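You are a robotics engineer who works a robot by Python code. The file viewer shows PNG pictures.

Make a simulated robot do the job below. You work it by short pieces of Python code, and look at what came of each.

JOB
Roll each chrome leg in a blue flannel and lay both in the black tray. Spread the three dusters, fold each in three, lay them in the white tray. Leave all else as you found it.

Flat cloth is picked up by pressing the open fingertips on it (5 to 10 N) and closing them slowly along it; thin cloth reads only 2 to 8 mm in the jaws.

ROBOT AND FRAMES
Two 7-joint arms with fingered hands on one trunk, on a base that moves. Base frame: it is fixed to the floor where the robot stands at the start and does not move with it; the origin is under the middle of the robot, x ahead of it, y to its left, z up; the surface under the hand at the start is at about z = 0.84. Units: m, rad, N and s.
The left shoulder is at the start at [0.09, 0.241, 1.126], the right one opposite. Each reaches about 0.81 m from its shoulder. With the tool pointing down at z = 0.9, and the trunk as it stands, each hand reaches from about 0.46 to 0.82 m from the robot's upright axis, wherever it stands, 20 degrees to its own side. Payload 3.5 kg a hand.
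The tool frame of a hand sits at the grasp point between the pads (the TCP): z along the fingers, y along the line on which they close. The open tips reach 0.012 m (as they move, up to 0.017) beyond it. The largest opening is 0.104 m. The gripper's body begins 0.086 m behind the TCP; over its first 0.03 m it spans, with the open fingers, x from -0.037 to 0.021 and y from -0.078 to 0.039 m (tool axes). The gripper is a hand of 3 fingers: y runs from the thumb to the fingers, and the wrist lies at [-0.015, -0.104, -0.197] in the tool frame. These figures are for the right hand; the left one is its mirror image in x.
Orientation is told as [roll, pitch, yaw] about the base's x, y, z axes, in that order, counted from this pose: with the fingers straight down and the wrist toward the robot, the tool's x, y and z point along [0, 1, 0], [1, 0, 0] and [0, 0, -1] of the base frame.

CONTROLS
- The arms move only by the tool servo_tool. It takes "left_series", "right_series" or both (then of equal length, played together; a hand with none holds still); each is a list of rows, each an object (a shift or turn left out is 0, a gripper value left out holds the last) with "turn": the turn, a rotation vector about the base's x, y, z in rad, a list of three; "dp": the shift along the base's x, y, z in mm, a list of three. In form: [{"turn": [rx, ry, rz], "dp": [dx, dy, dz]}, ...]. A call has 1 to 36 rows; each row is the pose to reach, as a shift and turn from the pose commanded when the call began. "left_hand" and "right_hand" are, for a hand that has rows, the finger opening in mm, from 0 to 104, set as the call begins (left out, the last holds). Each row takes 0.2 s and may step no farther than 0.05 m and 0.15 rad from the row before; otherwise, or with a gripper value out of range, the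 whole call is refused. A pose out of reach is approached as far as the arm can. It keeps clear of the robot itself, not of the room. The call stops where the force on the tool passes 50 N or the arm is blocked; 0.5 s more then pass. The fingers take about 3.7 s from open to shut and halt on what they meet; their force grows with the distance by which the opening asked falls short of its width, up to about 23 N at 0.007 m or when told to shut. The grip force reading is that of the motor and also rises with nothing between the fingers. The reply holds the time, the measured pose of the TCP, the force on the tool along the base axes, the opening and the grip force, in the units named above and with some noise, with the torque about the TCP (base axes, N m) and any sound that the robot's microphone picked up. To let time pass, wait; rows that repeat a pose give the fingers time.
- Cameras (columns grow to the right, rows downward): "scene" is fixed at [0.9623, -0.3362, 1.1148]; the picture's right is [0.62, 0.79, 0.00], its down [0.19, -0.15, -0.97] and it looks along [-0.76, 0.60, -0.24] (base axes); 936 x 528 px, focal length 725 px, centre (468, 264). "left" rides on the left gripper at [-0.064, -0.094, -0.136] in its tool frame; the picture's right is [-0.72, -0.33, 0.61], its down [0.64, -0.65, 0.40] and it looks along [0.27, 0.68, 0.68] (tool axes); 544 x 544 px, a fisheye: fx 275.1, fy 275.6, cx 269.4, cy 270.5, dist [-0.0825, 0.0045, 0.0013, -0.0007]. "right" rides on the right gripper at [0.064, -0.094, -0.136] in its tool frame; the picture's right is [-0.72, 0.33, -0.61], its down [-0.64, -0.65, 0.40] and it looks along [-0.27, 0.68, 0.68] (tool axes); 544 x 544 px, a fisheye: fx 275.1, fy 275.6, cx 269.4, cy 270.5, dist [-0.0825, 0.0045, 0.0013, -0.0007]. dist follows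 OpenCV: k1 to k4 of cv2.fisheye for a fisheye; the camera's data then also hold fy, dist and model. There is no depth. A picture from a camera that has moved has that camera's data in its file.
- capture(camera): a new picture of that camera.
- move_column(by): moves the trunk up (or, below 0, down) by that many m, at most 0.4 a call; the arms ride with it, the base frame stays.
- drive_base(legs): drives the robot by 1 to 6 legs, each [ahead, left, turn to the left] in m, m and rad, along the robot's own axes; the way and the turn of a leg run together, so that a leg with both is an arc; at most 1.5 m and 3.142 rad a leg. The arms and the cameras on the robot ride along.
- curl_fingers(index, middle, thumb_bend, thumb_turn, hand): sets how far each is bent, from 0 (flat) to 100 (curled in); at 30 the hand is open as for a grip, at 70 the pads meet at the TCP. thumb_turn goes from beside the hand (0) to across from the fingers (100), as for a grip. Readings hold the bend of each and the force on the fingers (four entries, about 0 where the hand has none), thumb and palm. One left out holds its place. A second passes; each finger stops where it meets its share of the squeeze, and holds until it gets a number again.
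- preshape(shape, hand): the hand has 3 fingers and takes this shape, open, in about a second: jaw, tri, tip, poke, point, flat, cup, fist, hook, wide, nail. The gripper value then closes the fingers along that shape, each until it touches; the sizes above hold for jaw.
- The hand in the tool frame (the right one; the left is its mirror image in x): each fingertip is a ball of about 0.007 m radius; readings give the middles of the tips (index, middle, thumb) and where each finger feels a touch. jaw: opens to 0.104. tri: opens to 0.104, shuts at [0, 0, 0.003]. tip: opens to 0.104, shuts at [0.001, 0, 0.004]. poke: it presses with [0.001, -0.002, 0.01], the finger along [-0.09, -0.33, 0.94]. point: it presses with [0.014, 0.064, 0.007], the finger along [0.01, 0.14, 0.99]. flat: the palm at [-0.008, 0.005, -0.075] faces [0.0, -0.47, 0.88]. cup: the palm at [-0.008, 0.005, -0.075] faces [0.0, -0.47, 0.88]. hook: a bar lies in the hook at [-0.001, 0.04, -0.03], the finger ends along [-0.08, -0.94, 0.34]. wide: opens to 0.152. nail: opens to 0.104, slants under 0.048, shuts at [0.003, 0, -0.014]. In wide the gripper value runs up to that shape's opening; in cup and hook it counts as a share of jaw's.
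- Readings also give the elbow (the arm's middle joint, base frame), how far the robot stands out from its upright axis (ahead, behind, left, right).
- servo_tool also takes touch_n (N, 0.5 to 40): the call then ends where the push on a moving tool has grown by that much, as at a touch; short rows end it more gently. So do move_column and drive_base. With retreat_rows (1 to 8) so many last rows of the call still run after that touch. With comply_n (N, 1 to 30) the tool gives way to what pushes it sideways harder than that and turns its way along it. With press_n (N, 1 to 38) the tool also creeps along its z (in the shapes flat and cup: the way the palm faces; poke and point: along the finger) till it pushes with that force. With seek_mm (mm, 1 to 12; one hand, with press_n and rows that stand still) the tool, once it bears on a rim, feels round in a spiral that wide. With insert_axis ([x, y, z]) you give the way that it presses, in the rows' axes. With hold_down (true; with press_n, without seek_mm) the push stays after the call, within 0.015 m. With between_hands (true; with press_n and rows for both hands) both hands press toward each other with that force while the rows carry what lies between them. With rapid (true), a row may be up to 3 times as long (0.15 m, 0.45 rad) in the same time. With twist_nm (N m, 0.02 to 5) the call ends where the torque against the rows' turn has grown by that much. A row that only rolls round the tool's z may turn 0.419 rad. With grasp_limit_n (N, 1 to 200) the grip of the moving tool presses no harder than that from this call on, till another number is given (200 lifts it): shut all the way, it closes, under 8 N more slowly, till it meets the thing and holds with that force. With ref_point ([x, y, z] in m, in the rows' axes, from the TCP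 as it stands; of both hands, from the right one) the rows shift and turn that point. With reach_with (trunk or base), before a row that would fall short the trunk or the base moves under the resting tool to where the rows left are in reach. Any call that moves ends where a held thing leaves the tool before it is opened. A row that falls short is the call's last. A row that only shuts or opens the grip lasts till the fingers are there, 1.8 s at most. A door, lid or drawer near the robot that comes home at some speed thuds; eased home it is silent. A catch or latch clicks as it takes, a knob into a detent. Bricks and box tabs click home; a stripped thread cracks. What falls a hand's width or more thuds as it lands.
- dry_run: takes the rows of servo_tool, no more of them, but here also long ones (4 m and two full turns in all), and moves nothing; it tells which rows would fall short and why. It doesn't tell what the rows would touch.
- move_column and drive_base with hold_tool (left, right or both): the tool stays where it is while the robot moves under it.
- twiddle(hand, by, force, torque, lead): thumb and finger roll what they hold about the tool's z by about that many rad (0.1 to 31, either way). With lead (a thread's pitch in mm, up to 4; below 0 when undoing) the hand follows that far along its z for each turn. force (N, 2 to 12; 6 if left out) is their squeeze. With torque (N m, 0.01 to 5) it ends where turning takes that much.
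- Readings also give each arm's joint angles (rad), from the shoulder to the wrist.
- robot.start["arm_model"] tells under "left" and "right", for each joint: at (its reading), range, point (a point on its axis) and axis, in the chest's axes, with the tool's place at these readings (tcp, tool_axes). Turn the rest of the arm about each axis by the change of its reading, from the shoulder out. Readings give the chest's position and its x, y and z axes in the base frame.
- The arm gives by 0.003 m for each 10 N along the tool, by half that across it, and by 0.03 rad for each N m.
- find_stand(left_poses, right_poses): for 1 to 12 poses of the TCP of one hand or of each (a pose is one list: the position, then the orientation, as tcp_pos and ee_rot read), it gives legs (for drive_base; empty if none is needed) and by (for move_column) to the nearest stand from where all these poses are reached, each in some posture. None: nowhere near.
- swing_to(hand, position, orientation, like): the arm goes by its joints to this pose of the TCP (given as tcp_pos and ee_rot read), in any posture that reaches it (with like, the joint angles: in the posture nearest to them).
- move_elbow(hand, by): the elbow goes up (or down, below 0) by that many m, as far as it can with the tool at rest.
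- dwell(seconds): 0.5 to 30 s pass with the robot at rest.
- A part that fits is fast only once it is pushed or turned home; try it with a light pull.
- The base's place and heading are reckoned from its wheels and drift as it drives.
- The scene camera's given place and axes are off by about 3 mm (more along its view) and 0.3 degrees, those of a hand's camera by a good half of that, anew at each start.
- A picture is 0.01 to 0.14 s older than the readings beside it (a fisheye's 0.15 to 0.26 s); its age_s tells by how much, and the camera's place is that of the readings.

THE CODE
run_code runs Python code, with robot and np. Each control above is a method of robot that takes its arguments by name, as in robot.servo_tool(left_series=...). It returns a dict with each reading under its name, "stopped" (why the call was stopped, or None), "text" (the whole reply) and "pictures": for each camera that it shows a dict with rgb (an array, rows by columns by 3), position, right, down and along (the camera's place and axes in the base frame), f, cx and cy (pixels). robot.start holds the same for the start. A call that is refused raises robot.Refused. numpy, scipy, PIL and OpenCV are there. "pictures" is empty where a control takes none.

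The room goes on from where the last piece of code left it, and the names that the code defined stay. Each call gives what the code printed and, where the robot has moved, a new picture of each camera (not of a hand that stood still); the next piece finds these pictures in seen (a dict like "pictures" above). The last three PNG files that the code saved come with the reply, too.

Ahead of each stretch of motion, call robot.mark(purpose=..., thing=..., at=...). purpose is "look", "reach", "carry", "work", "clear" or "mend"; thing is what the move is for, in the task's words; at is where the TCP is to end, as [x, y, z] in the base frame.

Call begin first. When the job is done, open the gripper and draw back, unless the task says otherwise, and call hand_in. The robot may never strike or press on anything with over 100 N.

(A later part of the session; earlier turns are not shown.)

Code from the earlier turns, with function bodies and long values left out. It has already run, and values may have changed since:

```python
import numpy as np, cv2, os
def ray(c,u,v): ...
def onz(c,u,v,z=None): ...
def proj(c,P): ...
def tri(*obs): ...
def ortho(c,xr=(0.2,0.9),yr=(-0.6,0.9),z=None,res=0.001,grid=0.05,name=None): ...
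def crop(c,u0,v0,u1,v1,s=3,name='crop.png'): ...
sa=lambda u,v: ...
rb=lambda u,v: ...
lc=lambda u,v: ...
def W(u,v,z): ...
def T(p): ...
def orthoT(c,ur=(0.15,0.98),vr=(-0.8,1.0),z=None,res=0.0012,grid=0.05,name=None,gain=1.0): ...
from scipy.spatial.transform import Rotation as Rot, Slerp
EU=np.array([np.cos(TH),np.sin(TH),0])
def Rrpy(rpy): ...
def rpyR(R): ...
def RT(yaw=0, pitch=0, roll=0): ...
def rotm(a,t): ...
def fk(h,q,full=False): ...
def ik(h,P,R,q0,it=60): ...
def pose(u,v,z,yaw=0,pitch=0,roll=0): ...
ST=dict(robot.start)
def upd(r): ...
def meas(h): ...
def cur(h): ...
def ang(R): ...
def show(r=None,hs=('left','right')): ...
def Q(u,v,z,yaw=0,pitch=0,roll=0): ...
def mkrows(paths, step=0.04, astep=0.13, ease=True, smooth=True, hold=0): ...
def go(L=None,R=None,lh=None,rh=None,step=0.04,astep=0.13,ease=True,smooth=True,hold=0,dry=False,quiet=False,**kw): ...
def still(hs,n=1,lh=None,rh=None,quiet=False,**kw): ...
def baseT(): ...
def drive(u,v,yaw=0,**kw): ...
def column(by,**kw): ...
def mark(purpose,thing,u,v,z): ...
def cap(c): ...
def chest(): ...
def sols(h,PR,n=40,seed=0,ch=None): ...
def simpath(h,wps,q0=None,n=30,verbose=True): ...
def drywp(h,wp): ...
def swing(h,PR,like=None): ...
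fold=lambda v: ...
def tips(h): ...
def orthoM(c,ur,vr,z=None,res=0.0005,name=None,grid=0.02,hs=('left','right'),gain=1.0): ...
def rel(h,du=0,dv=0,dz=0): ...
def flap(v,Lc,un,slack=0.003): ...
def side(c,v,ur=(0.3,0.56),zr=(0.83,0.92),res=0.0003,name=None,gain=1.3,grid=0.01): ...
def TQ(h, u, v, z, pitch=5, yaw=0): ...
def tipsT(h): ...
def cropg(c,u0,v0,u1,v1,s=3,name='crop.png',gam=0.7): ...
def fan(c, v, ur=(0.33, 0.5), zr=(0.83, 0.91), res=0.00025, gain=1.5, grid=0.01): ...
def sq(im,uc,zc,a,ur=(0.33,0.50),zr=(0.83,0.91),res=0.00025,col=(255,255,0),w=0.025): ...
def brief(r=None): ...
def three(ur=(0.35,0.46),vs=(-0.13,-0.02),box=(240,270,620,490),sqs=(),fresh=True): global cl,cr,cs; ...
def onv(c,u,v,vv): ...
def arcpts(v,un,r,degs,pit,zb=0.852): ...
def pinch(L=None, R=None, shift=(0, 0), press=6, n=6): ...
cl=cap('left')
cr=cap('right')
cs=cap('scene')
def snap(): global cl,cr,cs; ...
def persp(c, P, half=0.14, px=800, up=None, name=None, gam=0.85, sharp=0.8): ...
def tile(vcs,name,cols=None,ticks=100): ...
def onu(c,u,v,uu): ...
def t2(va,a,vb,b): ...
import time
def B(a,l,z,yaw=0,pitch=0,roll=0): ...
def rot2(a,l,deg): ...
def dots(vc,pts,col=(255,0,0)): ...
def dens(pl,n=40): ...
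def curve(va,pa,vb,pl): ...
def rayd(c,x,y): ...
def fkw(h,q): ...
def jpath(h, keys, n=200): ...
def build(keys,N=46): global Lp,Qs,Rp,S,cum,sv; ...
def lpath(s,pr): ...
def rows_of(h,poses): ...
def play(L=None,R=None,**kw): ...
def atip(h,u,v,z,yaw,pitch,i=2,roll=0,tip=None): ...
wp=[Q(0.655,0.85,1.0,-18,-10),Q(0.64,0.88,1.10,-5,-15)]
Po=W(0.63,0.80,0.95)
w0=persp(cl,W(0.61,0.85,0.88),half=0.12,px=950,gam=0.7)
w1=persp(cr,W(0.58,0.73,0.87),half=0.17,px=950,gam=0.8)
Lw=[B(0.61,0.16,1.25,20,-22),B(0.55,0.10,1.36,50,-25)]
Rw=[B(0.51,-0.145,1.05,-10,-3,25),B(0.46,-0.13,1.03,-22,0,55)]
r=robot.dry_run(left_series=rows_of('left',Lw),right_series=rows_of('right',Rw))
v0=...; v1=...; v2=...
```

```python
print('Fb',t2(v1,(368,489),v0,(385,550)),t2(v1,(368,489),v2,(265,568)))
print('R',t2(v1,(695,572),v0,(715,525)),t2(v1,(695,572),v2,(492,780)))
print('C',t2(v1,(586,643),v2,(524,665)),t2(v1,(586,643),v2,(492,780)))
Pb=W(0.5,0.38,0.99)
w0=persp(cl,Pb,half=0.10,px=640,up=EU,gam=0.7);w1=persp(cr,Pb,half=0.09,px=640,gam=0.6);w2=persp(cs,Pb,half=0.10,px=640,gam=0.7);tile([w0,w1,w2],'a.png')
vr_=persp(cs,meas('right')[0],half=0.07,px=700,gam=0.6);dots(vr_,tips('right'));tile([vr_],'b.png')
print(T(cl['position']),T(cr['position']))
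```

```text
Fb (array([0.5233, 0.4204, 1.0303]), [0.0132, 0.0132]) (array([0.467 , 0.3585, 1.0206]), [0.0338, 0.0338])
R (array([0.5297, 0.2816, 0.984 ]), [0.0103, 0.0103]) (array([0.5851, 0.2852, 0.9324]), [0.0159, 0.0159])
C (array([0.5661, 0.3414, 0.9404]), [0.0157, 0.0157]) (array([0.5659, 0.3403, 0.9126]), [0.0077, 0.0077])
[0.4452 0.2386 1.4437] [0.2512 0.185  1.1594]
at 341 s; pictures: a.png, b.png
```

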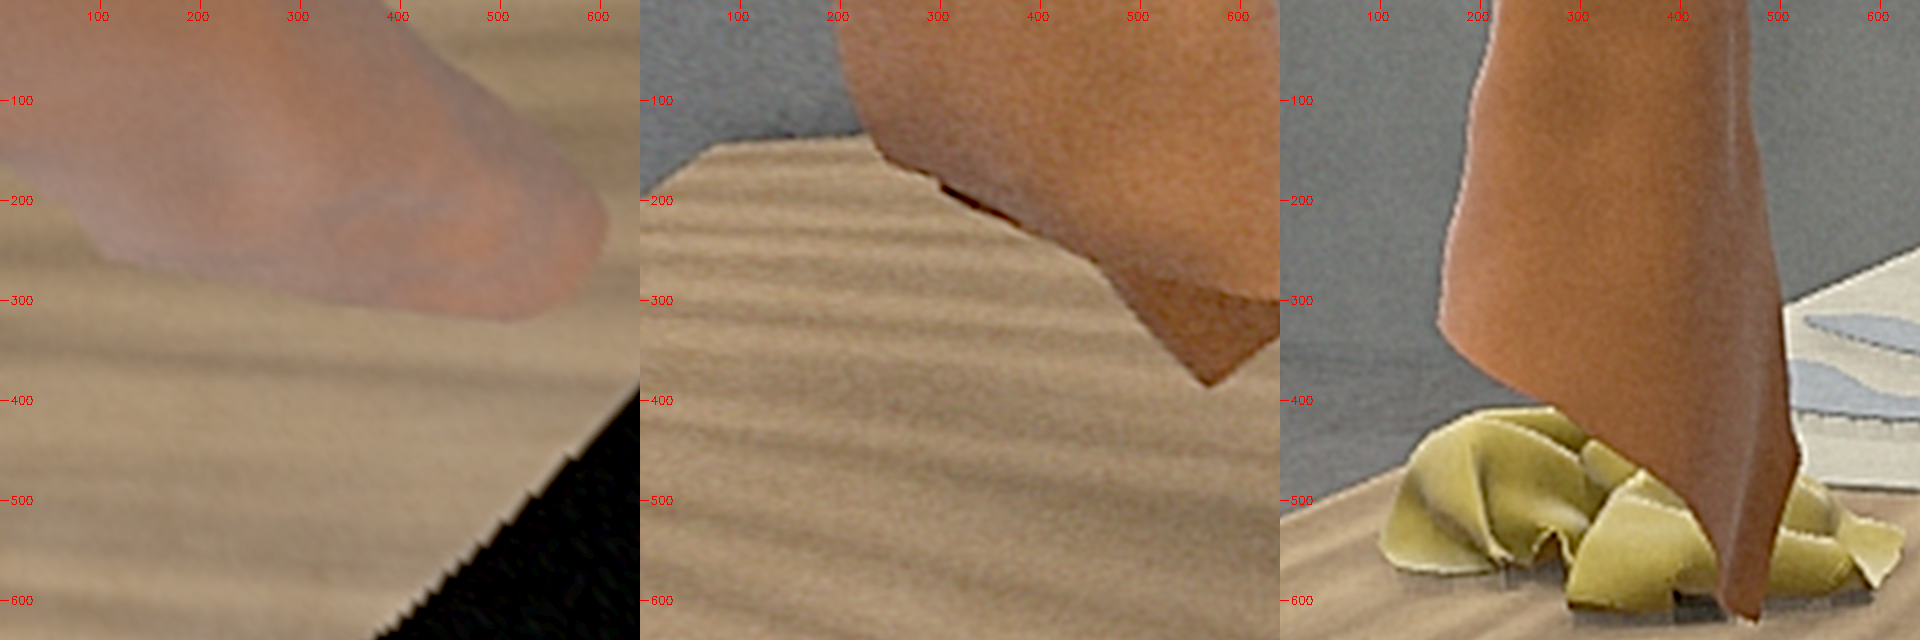

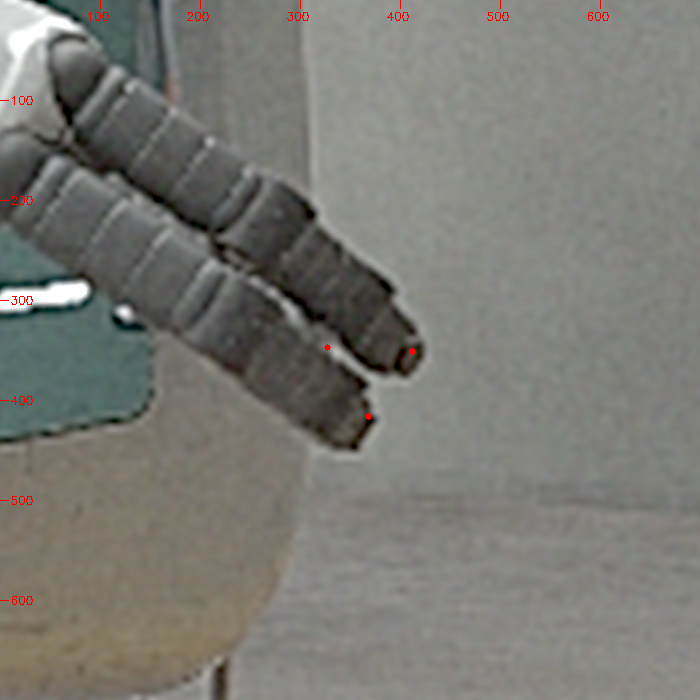

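```python
def settle():
    last=None
    for i in range(8):
        c=cap('scene');g=cv2.GaussianBlur(c['rgb'].astype(np.float32),(0,0),2)
        if last is not None:
            d=np.abs(g-last).max()
            if d<9:break
        last=g;time.sleep(0.7)
    print('settle',i,round(float(d),1));return snap()
settle()
def look3(P,half=0.12,px=640,name='a.png',hs=(),gam=0.7,up0=None):
    global w0,w1,w2
    w0=persp(cl,P,half=half,px=px,up=EU if up0 is None else up0,gam=gam);w1=persp(cr,P,half=half,px=px,gam=gam);w2=persp(cs,P,half=half,px=px,gam=gam)
    for h in hs:
        for v in(w0,w1,w2):dots(v,tips(h),(0,255,255))
    tile([w0,w1,w2],name)
look3(W(0.54,0.36,1.0),0.14)
v0=persp(cl,W(0.54,0.38,1.17),half=0.16,px=900,up=EU,gam=0.7);v1=persp(cr,W(0.54,0.38,1.08),half=0.16,px=900,gam=0.7);tile([v0,v1],'b.png')
```

```text
settle 4 3.0
at 347 s; pictures: a.png, b.png
```

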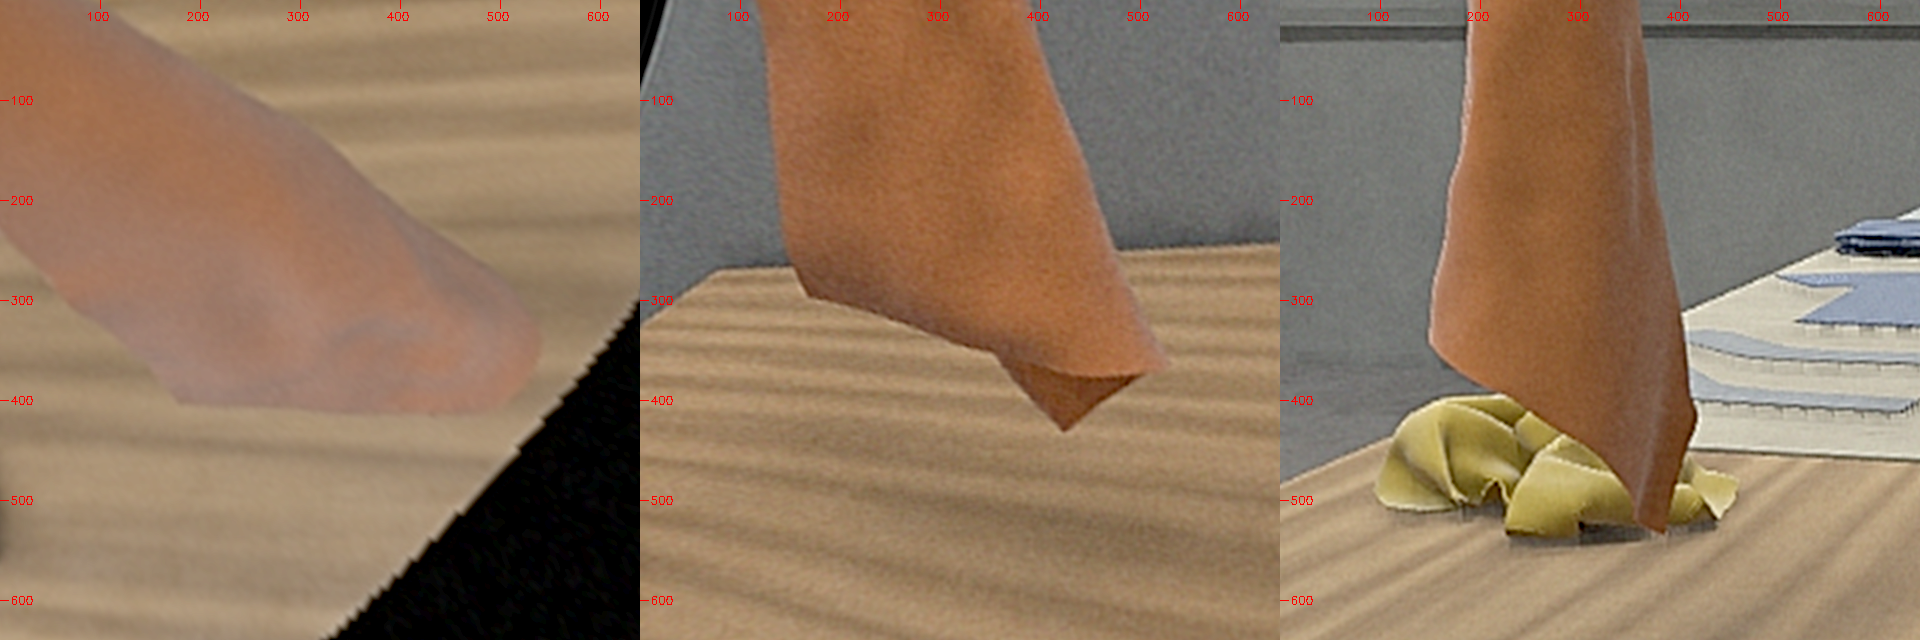

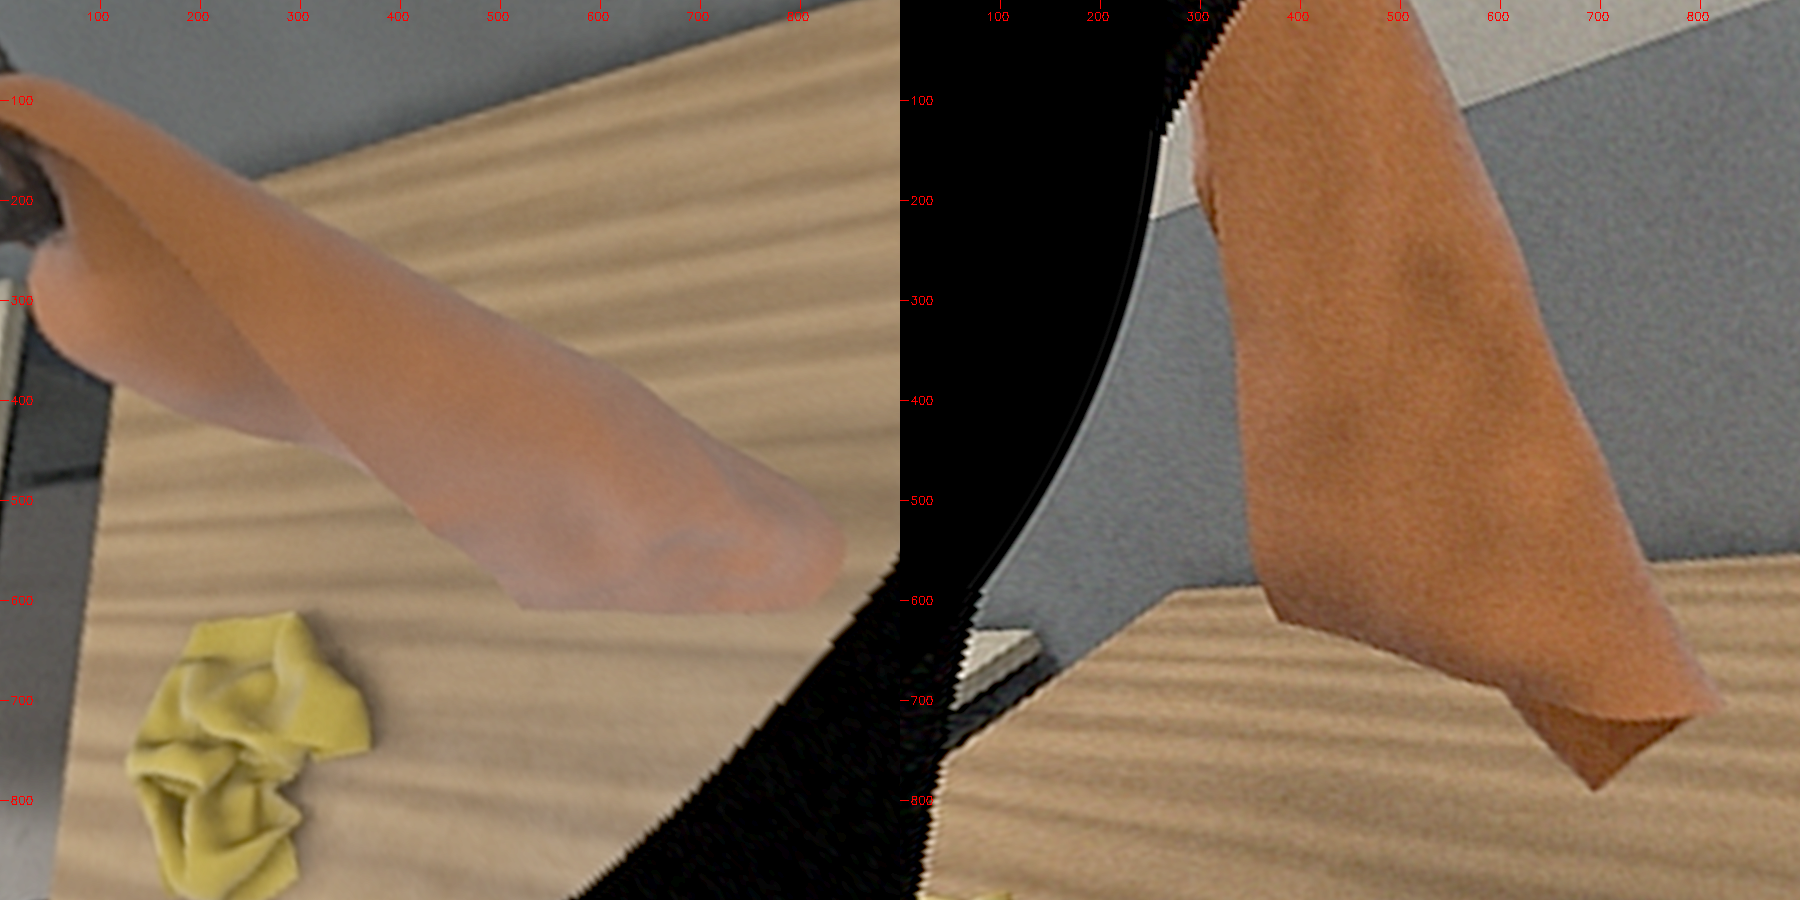

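```python
print('Fb',t2(w1,(166,294),w0,(182,402)),t2(w1,(166,294),w2,(150,343)))
print('R',t2(w1,(530,362),w0,(540,345)))
print('C',t2(w1,(425,432),w2,(385,532)))
curve(w1,[(220,308),(290,335),(350,353),(420,375),(480,375)],w0,[(182,402),(260,407),(340,412),(440,415),(500,405),(535,375),(540,345)])
print();curve(w1,[(145,235),(137,150),(128,50)],w0,[(182,402),(140,355),(75,305),(0,225)])
print();curve(v1,[(316,230),(335,330),(345,450)],v0,[(525,608),(490,575),(435,530),(370,465),(300,395),(200,280)])
```

```text
Fb (array([0.5025, 0.4079, 1.0341]), [0.002, 0.002]) (array([0.4669, 0.3744, 1.0168]), [0.0328, 0.0328])
R (array([0.5266, 0.2668, 0.9876]), [0.0, 0.0])
C (array([0.5759, 0.3398, 0.9132]), [0.0016, 0.0016])
(220, 308) [258. 407.] [0.499  0.3784 1.0288] 0.0001
(290, 335) [334. 412.] [0.4976 0.3493 1.017 ] 0.0003
(350, 353) [396. 414.] [0.4967 0.3248 1.0096] 0.0002
(420, 375) [460. 412.] [0.498  0.2997 0.9994] 0.0003
(480, 375) [511. 396.] [0.5043 0.2791 0.9958] 0.0001

(145, 235) [149. 365.] [0.5137 0.415  1.0563] 0.0
(137, 150) [141. 356.] [0.5105 0.4014 1.0928] 0.0
(128, 50) [138. 354.] [0.5044 0.3851 1.1301] 0.0001

(316, 230) [452. 544.] [0.5071 0.3814 1.1657] 0.0001
(335, 330) [489. 574.] [0.501  0.3818 1.1348] 0.0
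(345, 450) [496. 581.] [0.505  0.3967 1.0951] 0.0
at 347 s; pictures: none, as the robot has not moved
```

```python
pl=T(meas('left')[0])
Lw=[Q(pl[0],pl[1],1.36,50,-25)]
print(drywp('left',Lw));simpath('left',Lw)
def RZ(hd,dn,spin):
    # tool z heading (deg), tilt below level, spin from thumb-down (clockwise seen from behind)
    R=RT(hd,-(90-dn),0);return R@Rot.from_euler('z',spin,degrees=True).as_matrix()
Rw=[(W(0.40,0.25,1.06),RZ(20,30,20)),(W(0.425,0.36,1.06),RZ(-8,18,-50)),(W(0.455,0.435,1.05),RZ(-25,10,-90))]
fin=[(W(0.50,0.37,1.05),RZ(-25,10,-90)),(W(0.40,0.25,1.12),RZ(-20,50,-90)),(W(0.29,0.17,1.15),RT(65,0,0)),(W(0.29,0.30,0.98),RT(65,0,0)),(W(0.29,0.43,0.86),RT(65,0,0))]
print(ang(Rw[-1][1]),T(Rw[-1][1][:,1]))
print(drywp('right',Rw+fin));simpath('right',Rw+fin)
```

```text
every row is in reach
[0.536  0.3659 1.36  ] [ 2.44 -0.37 -2.39  0.55  1.71 -1.98  1.57] elbow [0.2723 0.4718 1.4144] err 0.0028
[ 65.  -0. -80.] [0.4226 0.9063 0.    ]
every row is in reach
[0.4  0.25 1.06] [ 1.14  0.86 -1.7   2.31 -0.81 -1.05  2.09] elbow [ 0.0556 -0.0484  1.1251] err 0.0002
[0.425 0.36  1.06 ] [ 1.37  0.4  -1.95  2.18 -0.73 -1.24  1.03] elbow [0.1763 0.0322 1.1436] err 0.0001
[0.455 0.435 1.05 ] [ 1.53 -0.07 -1.95  1.92 -0.16 -1.45  0.39] elbow [0.2454 0.1556 1.1869] err 0.0001
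[0.5  0.37 1.05] [ 1.59  0.12 -1.97  1.89 -0.19 -1.24  0.44] elbow [0.2318 0.1012 1.2027] err 0.0
[0.4  0.25 1.12] [ 2.14  0.72 -1.94  2.23  1.07 -0.64  0.05] elbow [ 0.0986 -0.0324  1.3401] err 0.0
[0.29 0.17 1.15] [ 2.23  1.02 -1.87  2.03  2.25 -1.06 -0.6 ] elbow [ 0.0172 -0.0697  1.3268] err 0.0002
[0.29 0.3  0.98] [ 1.99  0.61 -2.16  2.21  1.5  -0.45  0.08] elbow [ 0.1373 -0.0178  1.3054] err 0.0002
[0.29 0.43 0.86] [ 1.49  0.21 -2.03  1.94  0.81 -0.61  0.62] elbow [0.2147 0.0772 1.171 ] err 0.0002
at 347 s; pictures: scene
```

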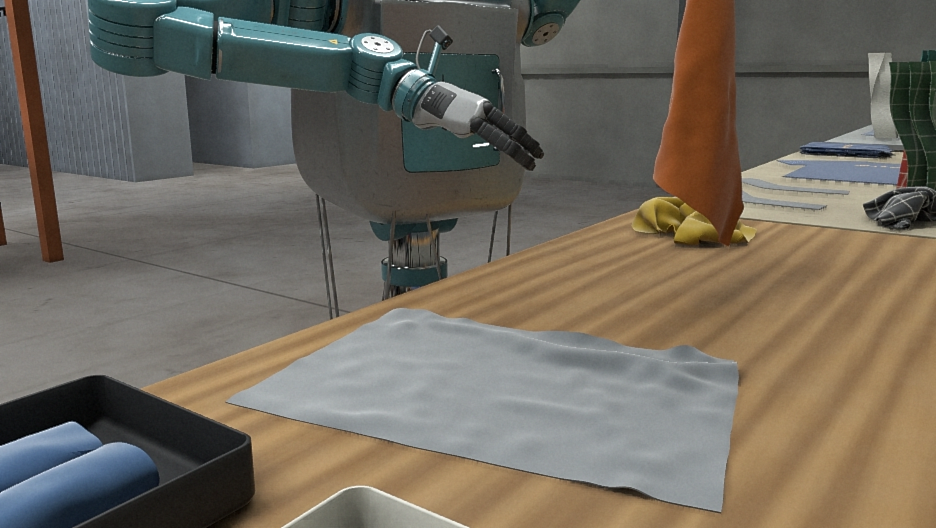

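```python
Lw=[Q(pl[0],pl[1],1.36,34,-25),Q(pl[0],pl[1],1.36,39,-25),Q(pl[0],pl[1],1.36,42,-25)]
Rw=[(W(0.395,0.25,1.05),RZ(20,30,20)),(W(0.42,0.36,1.055),RZ(-10,18,-50)),(W(0.462,0.44,1.05),RZ(-30,10,-90))]
r=robot.dry_run(left_series=rows_of('left',Lw),right_series=rows_of('right',Rw));print(r['text'].split('\n')[0])
if r['text'].startswith('every'):
    mark('reach','orange duster second corner',0.495,0.38,1.05)
    go(L=Lw,R=Rw,rh=46,astep=0.135)
    settle();look3(W(0.49,0.41,1.05),0.10,hs=('right',));print(tipsT('right'),ST['right_joint angles'],T(cr['position']))
```

```text
every row is in reach
L uvz [0.5361 0.3658 1.3601] ypr [ 41.8 -25.1   0.2] F [ 0.2 -0.7 -0.1] open 0.0 gf 22.9 ff [0.1, 0.0, 0.0, 0.1, 0.0, 0.1]
R uvz [0.4621 0.4405 1.0499] ypr [ 60.1   0.1 -79.8] F [-0.3  0.4 -2.9] open 0.046 gf 0.0 ff [0.1, 0.0, 0.1, 0.0, 0.0, 0.0]
  | left joints allow a turn about the tool's z of: [2.443, -0.175]
  | right joints allow a turn about the tool's z of: [1.396, -1.396]
  | stops so far: 1, the hardest at 85 N
settle 2 3.4
[[0.4796 0.4649 1.0431]
 [0.4819 0.4637 1.0594]
 [0.4495 0.4135 1.0491]] [1.393, -0.106, -1.833, 1.834, -0.199, -1.499, 0.241] [0.2883 0.4316 1.0102]
at 354 s; pictures: scene, right, left, a.png
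```

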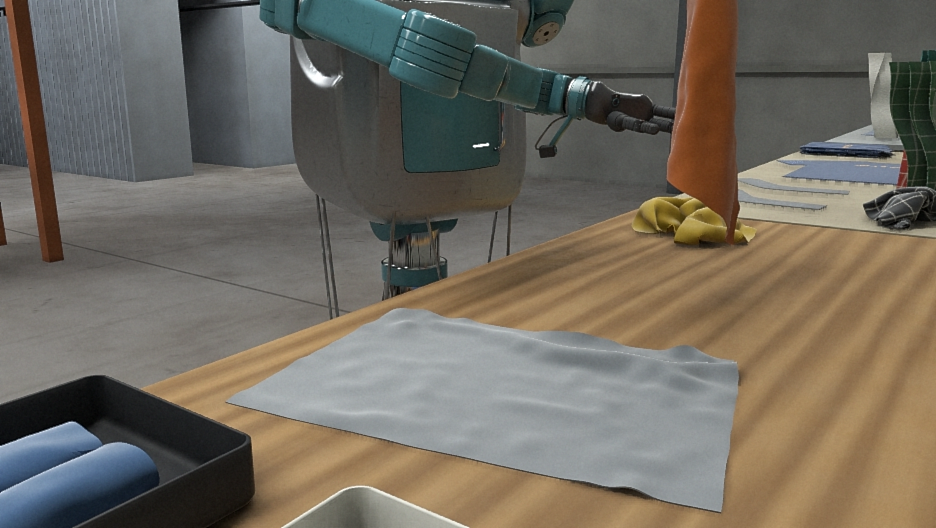

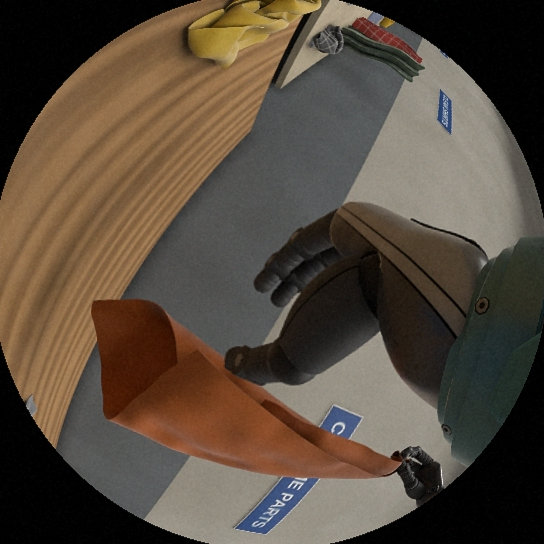

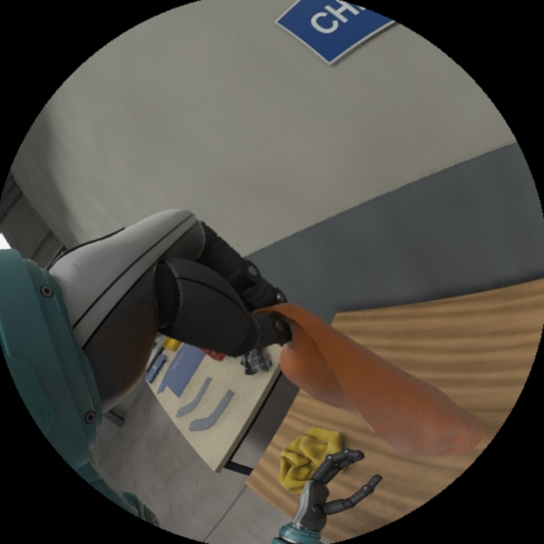

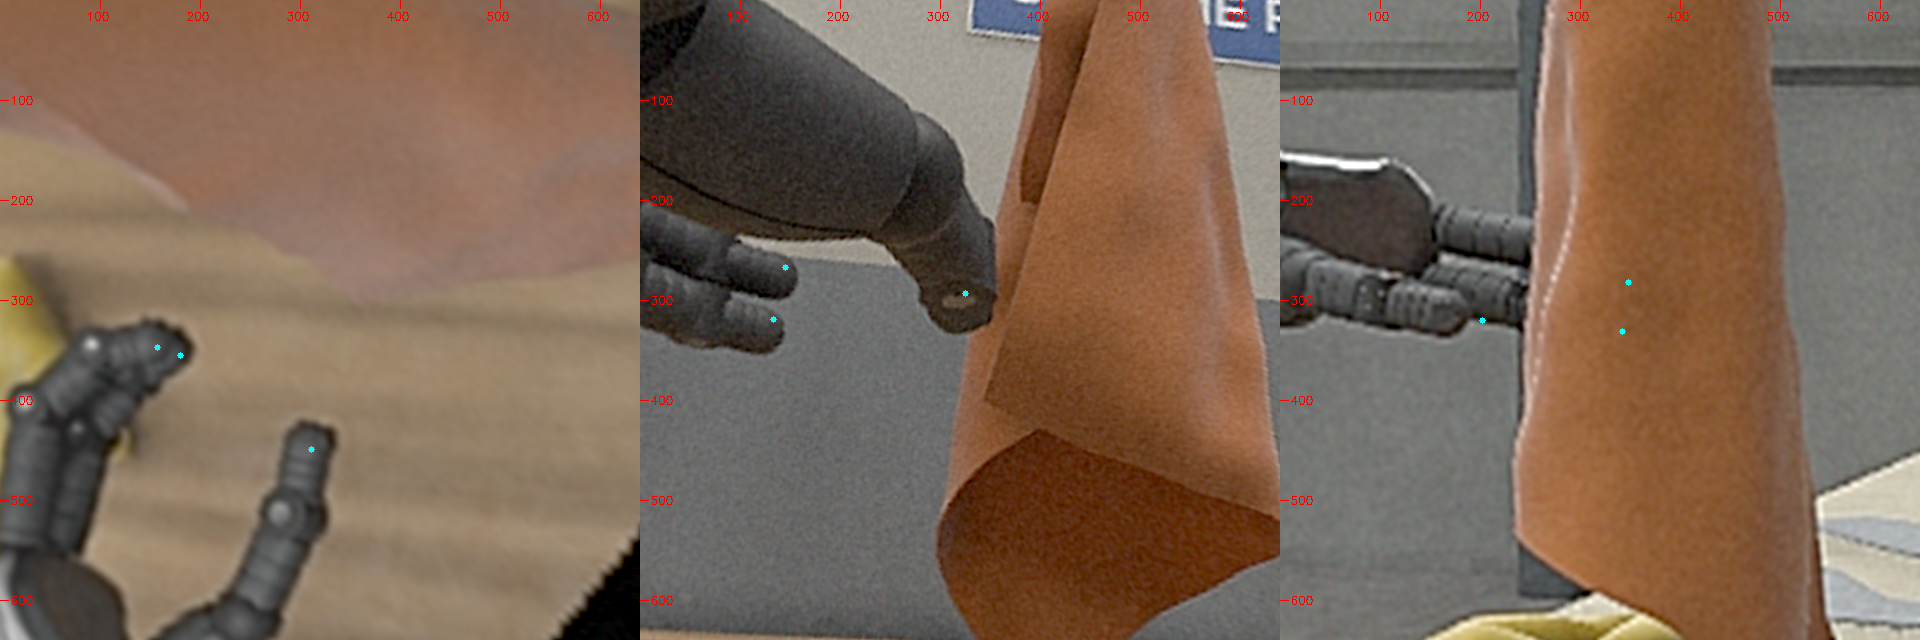

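```python
oL=np.array([0,9]);oR=np.array([8,-11])
print('B',t2(w0,np.array((348,298))+oL,w1,np.array((346,401))+oR))
curve(w1,[tuple(np.array(p)+oR) for p in[(400,430),(460,452),(520,477)]],w0,[np.array(p)+oL for p in[(348,298),(400,296),(480,286),(560,275),(640,262)]])
curve(w1,[tuple(np.array(p)+oR) for p in[(362,330),(380,255),(400,190)]],w0,[np.array(p)+oL for p in[(348,298),(320,275),(280,250),(220,222),(180,205),(130,165)]])
for p in[(298,550),(340,470),(400,430)]:
    o=np.array(w1['position']);d=rayd(w1,*p);print(p,[(tuple(np.round(T(o+d*s),3).tolist()),round(float(np.linalg.norm(o+d*s-meas('left')[0])),3)) for s in(0.24,0.27,0.30)])
```

```text
B (array([0.4941, 0.4024, 1.0318]), [0.0057, 0.0057])
(np.int64(408), np.int64(419)) [445. 299.] [0.4971 0.3787 1.022 ] 0.0001
(np.int64(468), np.int64(441)) [513. 290.] [0.4997 0.3578 1.0166] 0.0001
(np.int64(528), np.int64(466)) [587. 280.] [0.5029 0.3358 1.01  ] 0.0001
(np.int64(370), np.int64(319)) [348. 307.] [0.4934 0.396  1.0536] 0.0052
(np.int64(388), np.int64(244)) [344. 303.] [0.4934 0.389  1.0782] 0.0
(np.int64(408), np.int64(179)) [327. 290.] [0.4958 0.3828 1.1028] 0.0
(298, 550) [((0.525, 0.408, 0.976), 0.386), ((0.554, 0.405, 0.972), 0.391), ((0.584, 0.402, 0.968), 0.397)]
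(340, 470) [((0.525, 0.395, 1.004), 0.358), ((0.555, 0.391, 1.003), 0.358), ((0.585, 0.386, 1.002), 0.362)]
(400, 430) [((0.521, 0.375, 1.019), 0.341), ((0.551, 0.368, 1.02), 0.34), ((0.58, 0.361, 1.022), 0.341)]
at 354 s; pictures: none, as the robot has not moved
```

```python
Rg=RZ(-32,10,-90)
wp=[(W(0.492,0.425,1.046),Rg),(W(0.496,0.40,1.044),Rg),(W(0.497,0.375,1.043),Rg)]
print(drywp('right',wp))
go(R=wp,rh=42,step=0.018,quiet=True)
snap();look3(W(0.495,0.39,1.045),0.07,hs=('right',));print(tipsT('right'))
```

```text
every row is in reach
[[0.5137 0.3976 1.037 ]
 [0.5164 0.3962 1.0535]
 [0.4848 0.3495 1.0428]]
at 356 s; pictures: scene, right, a.png
```

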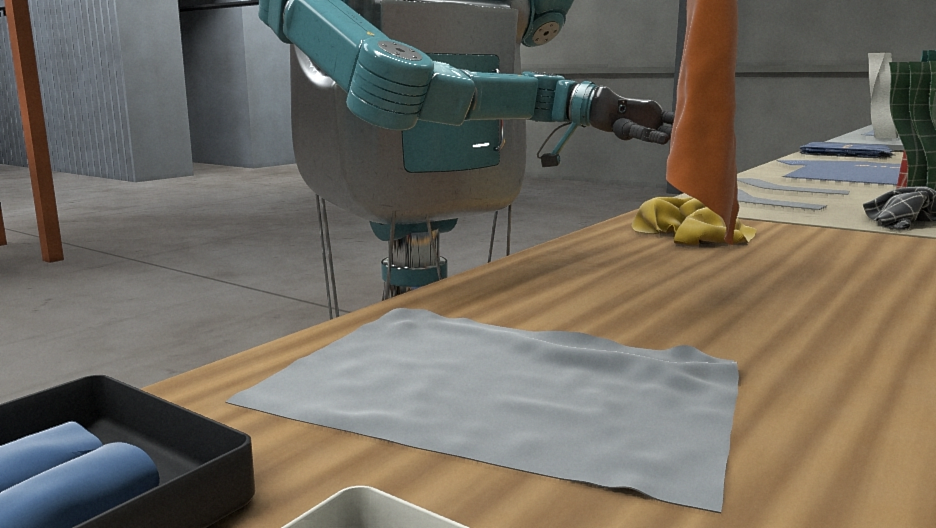

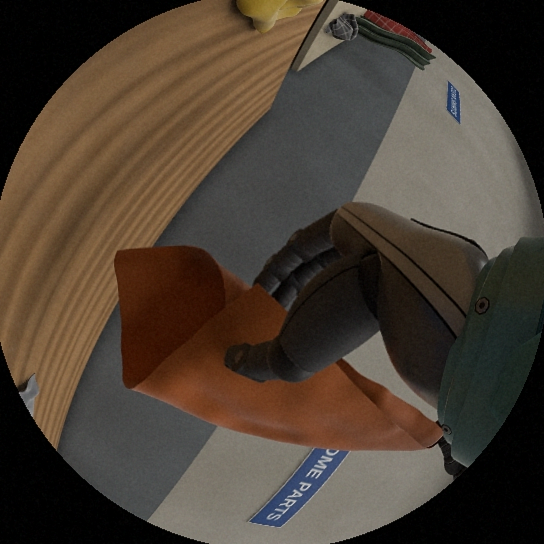

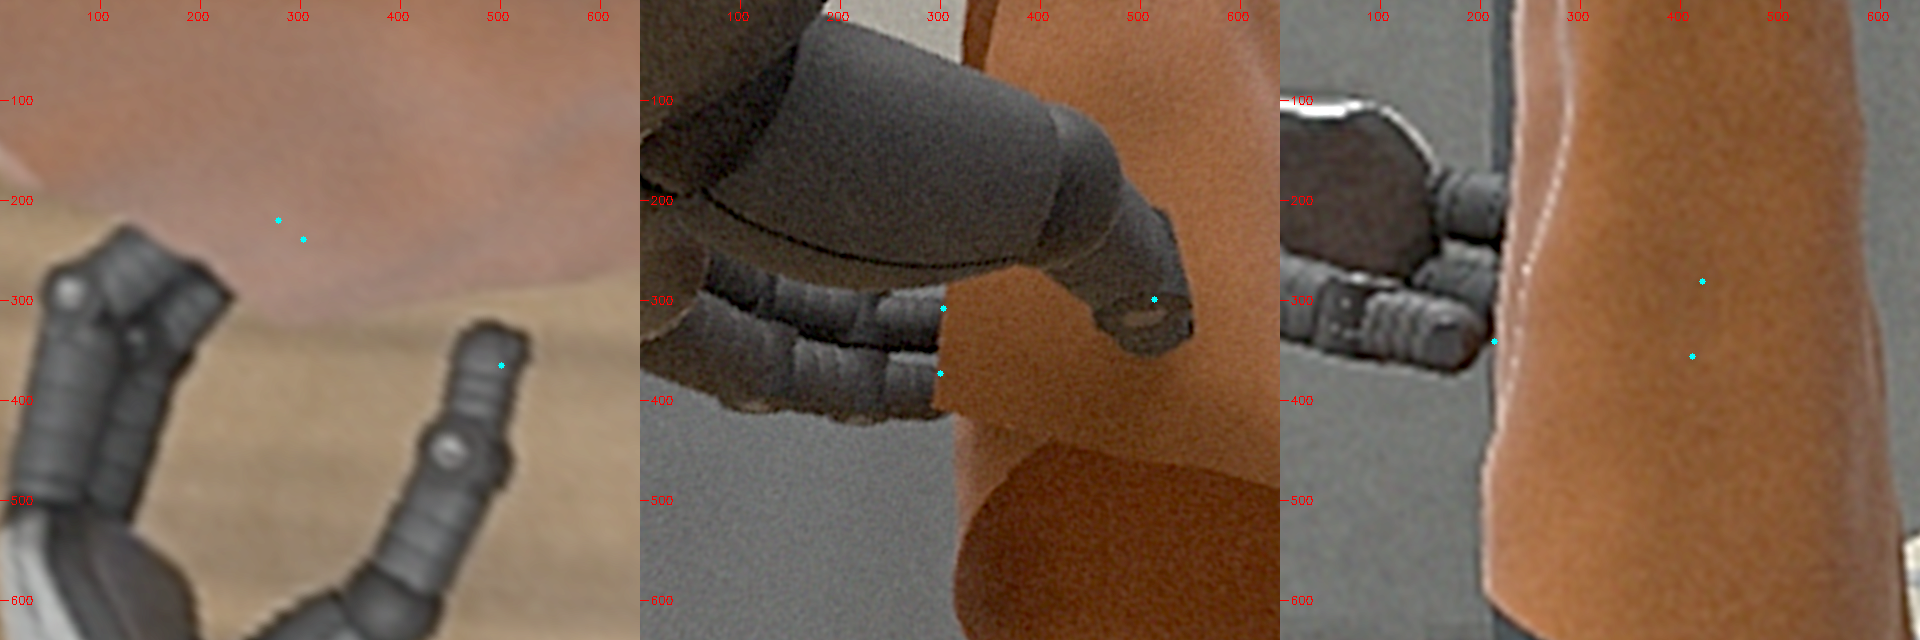

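```python
go(R=[(W(0.495,0.373,1.046),Rg)],rh=0,step=0.0012,ease=False,hold=6)
snap();look3(W(0.495,0.38,1.045),0.07,hs=('right',));print(tipsT('right'),np.linalg.norm(meas('left')[0]-meas('right')[0]))
```

```text
R uvz [0.4945 0.3736 1.0462] ypr [ 58.2   0.  -79.8] F [ -63.5 -110.5  -45.4] open 0.0 gf 23.2 ff [0.0, 0.1, 0.0, 0.0, 0.0, 0.0]
  | right joints allow a turn about the tool's z of: [1.571, -1.92]
  | stops so far: 1, the hardest at 85 N
[[0.4982 0.3742 1.0417]
 [0.5012 0.3719 1.0546]
 [0.4938 0.3645 1.0464]] 0.3166155555243615
at 359 s; pictures: scene, right, a.png
```

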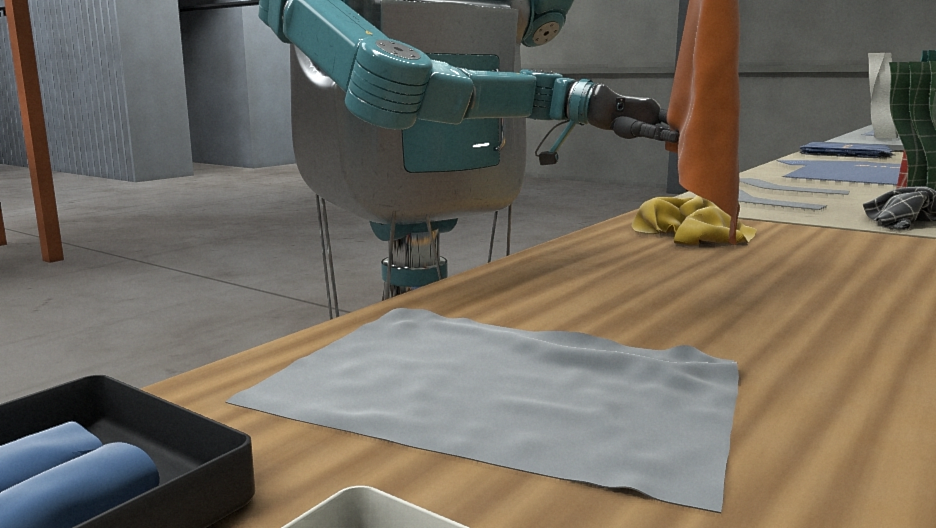

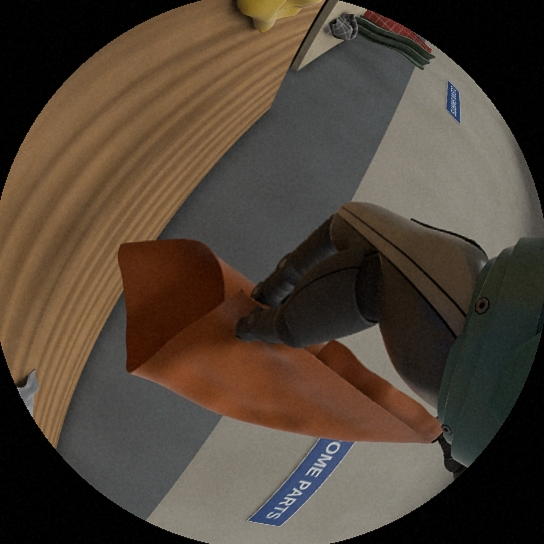

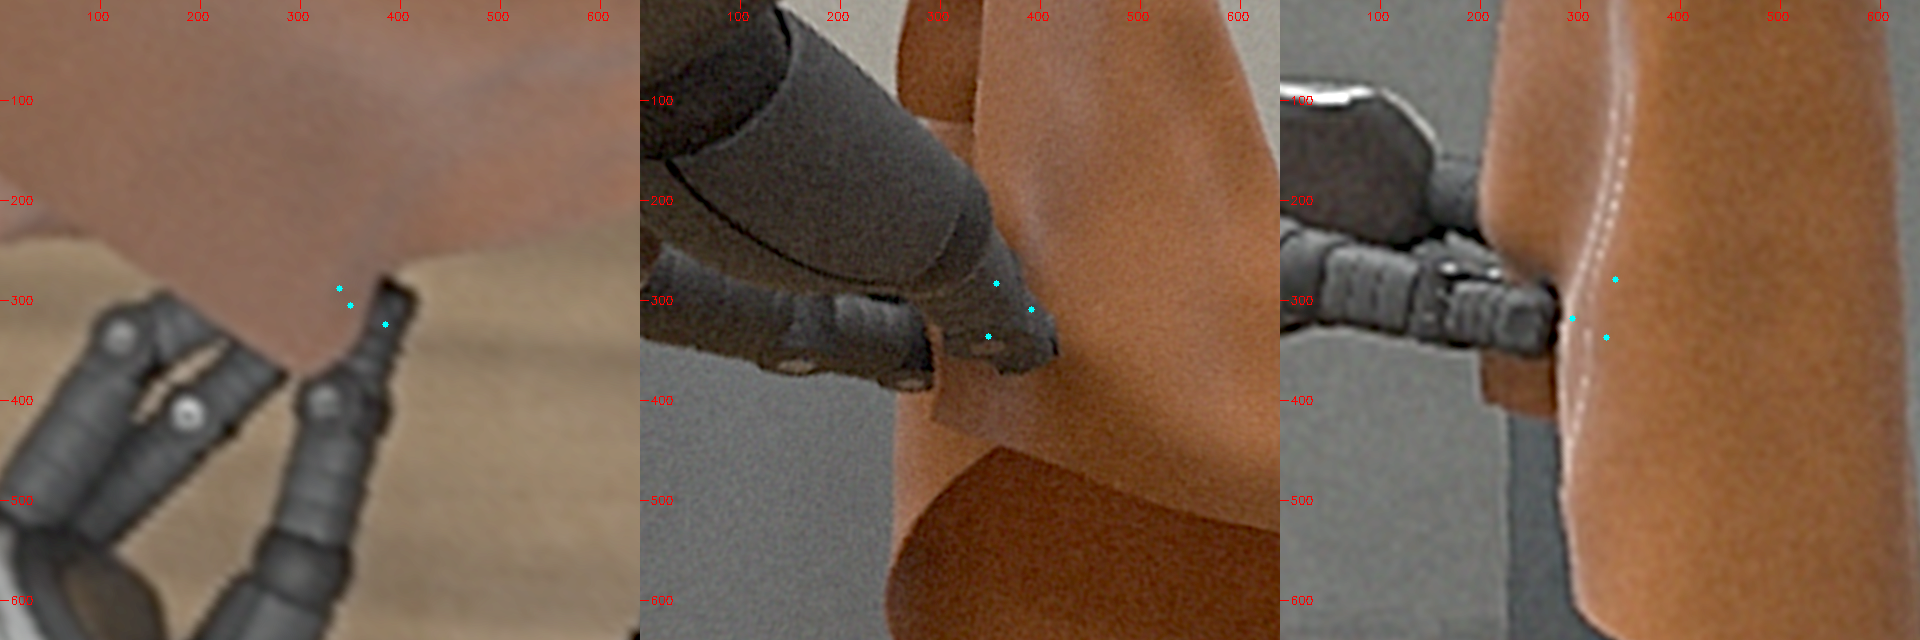

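```python
for i in range(3):
    r=robot.capture(camera='right');print({k:r[k] for k in r if k in('right_force','left_force','right_grasp_force','right_torque','right_opening','time_s')});time.sleep(0.3)
print(r['text'][:1500])
```

```text
{}
{}
{}
taken
at 359 s; pictures: none, as the robot has not moved
```

```python
r=upd(robot.dwell(seconds=0.5));show(r);print(r['text'][:1800])
```

```text
L uvz [0.5361 0.3658 1.3599] ypr [ 41.8 -25.1   0.2] F [ 0.6 -1.7  0.1] open 0.0 gf 23.0 ff [0.0, 0.0, 0.1, 0.0, 0.0, 0.0]
R uvz [0.4948 0.3735 1.046 ] ypr [ 58.2   0.1 -79.7] F [-0.   0.2 -1.9] open 0.0 gf 22.8 ff [0.0, 0.0, 0.0, 0.0, 0.0, 0.1]
  | stops so far: 1, the hardest at 85 N
time_s: 359.4
left_tcp_pos: [0.4057, 0.5065, 1.3599]
left_ee_rot: [0.003, -0.438, 1.026]
left_force: [1.1, -1.4, 0.1]
left_mean force: [1.26, -1.35, -0.23]
left_wrist_torque: [0.11, 0.19, 0.13]
left_opening: 0.0
left_grasp_force: 23.0
left_shape: jaw
left_bend: [70.0, 72.0, 70.0, 100.0]
left_finger forces: [0.0, 0.0, 0.1, 0.0, 0.0, 0.0]
left_fingertips: [[-0.0065, 0.0023, 0.0041], [0.0087, 0.0011, 0.0027], [0.0014, -0.0044, 0.0032]]
left_joint angles: [2.436, -0.183, -2.007, 0.838, 1.391, -2.016, 1.641]
left_elbow: [0.133, 0.576, 1.432]
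right_tcp_pos: [0.364, 0.5019, 1.046]
right_ee_rot: [-1.391, 0.002, 1.312]
right_force: [-0.1, 0.2, -1.9]
right_mean force: [0.07, -0.03, -2.44]
right_wrist_torque: [0.08, -0.22, -0.03]
right_opening: 0.0
right_grasp_force: 22.8
right_shape: jaw
right_bend: [71.0, 71.0, 70.0, 100.0]
right_finger forces: [0.0, 0.0, 0.0, 0.0, 0.0, 0.1]
right_fingertips: [[0.0054, 0.002, 0.0043], [-0.0094, 0.0011, 0.0047], [0.0028, -0.0085, 0.0036]]
right_joint angles: [1.257, 0.103, -1.672, 1.852, -0.295, -1.325, 0.089]
right_elbow: [0.168, 0.171, 1.113]
trunk travel left (down, up): [-0.335, 0.419]
robot x, y, heading: [-0.1536, 0.4337, -0.054]
stands out: [0.57, 0.24, 0.3, 0.31]
chest position: [-0.1143, 0.4299, 1.2404]
chest axes: [[0.9933, -0.0548, -0.1014], [0.0551, 0.9985, 0.0], [0.1013, -0.0056, 0.9948]]
stops so far: 1, the hardest at 85 N
at 359 s; pictures: scene
```

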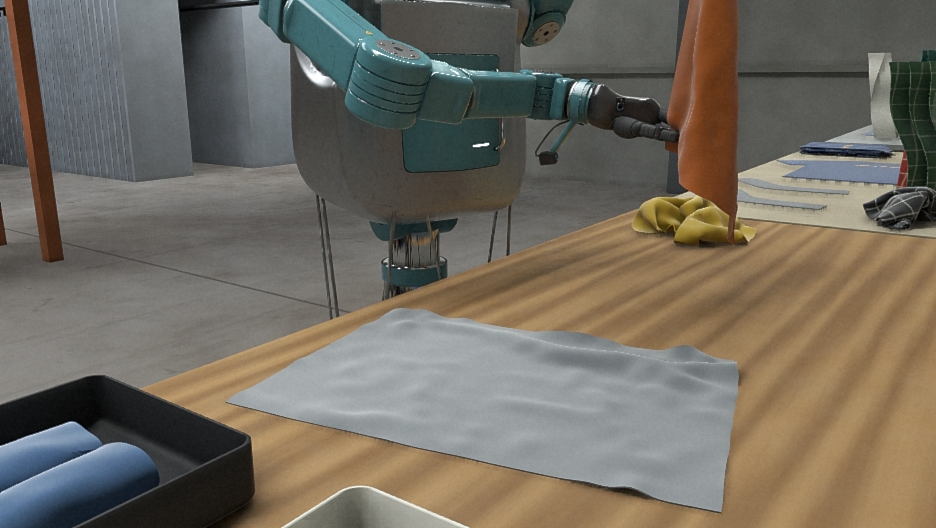

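```python
RL=RZ(-15,48,80);print(ang(RL),T(RL[:,1]),np.degrees(Rot.from_matrix(RL@meas('left')[1].T).magnitude()))
Rl0=cur('left')[1];sl=Slerp([0,1],Rot.from_matrix([Rl0,RL]));Rr1=RT(68,0,0);sr=Slerp([0,1],Rot.from_matrix([cur('right')[1],Rr1]))
L1=[(W(0.595,0.325,1.335),sl(0.33).as_matrix()),(W(0.645,0.255,1.26),sl(0.7).as_matrix()),(W(0.655,0.18,1.165),RL)]
R1=[(W(0.425,0.32,1.07),sr(0.3).as_matrix()),(W(0.345,0.25,1.12),sr(0.68).as_matrix()),(W(0.305,0.18,1.165),Rr1)]
print([round(float(np.linalg.norm(a[0]-b[0])),3) for a,b in zip(L1,R1)])
path=[(0.19,1.115),(0.235,1.055),(0.31,0.98),(0.39,0.92),(0.455,0.865)]
L2=[(W(0.66,v,z),RL) for v,z in path];R2=[(W(0.295,v,z),Rr1) for v,z in path]
r=robot.dry_run(left_series=rows_of('left',L1+L2),right_series=rows_of('right',R1+R2));print(r['text'][:600])
simpath('left',L1+L2);simpath('right',R1+R2)
```

```text
[-97.5347  -6.6725  41.5642] [-0.1302 -0.9847  0.1162] 131.3817478436581
[0.315, 0.331, 0.35]
every row is in reach
left fingertips at the last pose, as now bent (base frame): [[0.496, 0.625, 0.858], [0.507, 0.629, 0.869], [0.5, 0.633, 0.863]]
right fingertips at the last pose, as now bent (base frame): [[0.143, 0.524, 0.861], [0.158, 0.522, 0.86], [0.146, 0.514, 0.861]]
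[0.595 0.325 1.335] [ 2.46  0.02 -2.06  1.25  1.22 -1.47  1.33] elbow [0.3192 0.5673 1.4434] err 0.0001
[0.645 0.255 1.26 ] [ 2.28  0.16 -2.09  1.28  1.08 -0.75  0.75] elbow [0.3653 0.5968 1.4001] err 0.0002
[0.655 0.18  1.165] [ 1.88  0.04 -1.78  0.76  1.83 -0.57 -0.85] elbow [0.3906 0.5447 1.2963] err 0.0002
[0.66  0.19  1.115] [ 1.82  0.08 -1.84  0.83  1.78 -0.47 -0.8 ] elbow [0.3992 0.557  1.2751] err 0.0
[0.66  0.235 1.055] [ 1.8   0.24 -1.98  1.07  1.63 -0.29 -0.6 ] elbow [0.4136 0.6026 1.2649] err 0.0
[0.66 0.31 0.98] [ 1.7   0.44 -2.04  1.26  1.22 -0.15 -0.31] elbow [0.4209 0.6652 1.2337] err 0.0001
[0.66 0.39 0.92] [ 1.58  0.63 -2.03  1.33  1.09 -0.04 -0.34] elbow [0.4126 0.7233 1.2012] err 0.0001
[0.66  0.455 0.865] [ 1.51  0.71 -2.15  1.27  1.05  0.16 -0.34] elbow [0.4039 0.7476 1.1839] err 0.0
[0.425 0.32  1.07 ] [ 1.34  0.38 -1.43  2.23  0.31 -1.38  0.03] elbow [0.1823 0.0378 1.1462] err 0.0001
[0.345 0.25  1.12 ] [ 1.46  0.71 -1.06  2.28  1.28 -1.33 -0.12] elbow [ 0.1182 -0.0385  1.1994] err 0.0001
[0.305 0.18  1.165] [ 1.49  0.84 -0.9   1.94  1.92 -1.52 -0.39] elbow [ 0.0842 -0.0599  1.2165] err 0.0001
[0.295 0.19  1.115] [ 1.37  0.89 -0.93  2.06  1.84 -1.41 -0.39] elbow [ 0.0673 -0.0647  1.1932] err 0.0
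[0.295 0.235 1.055] [ 1.27  0.82 -1.04  2.15  1.65 -1.29 -0.3 ] elbow [ 0.0795 -0.0526  1.1636] err 0.0
[0.295 0.31  0.98 ] [ 1.15  0.64 -1.21  2.16  1.32 -1.18 -0.14] elbow [ 0.1116 -0.0156  1.1175] err 0.0
[0.295 0.39  0.92 ] [ 1.04  0.41 -1.35  2.06  1.04 -1.13 -0.01] elbow [0.1418 0.0424 1.0738] err 0.0
[0.295 0.455 0.865] [ 0.94  0.22 -1.46  1.88  0.85 -1.07  0.03] elbow [0.1522 0.0995 1.0405] err 0.0
at 359 s; pictures: scene
```

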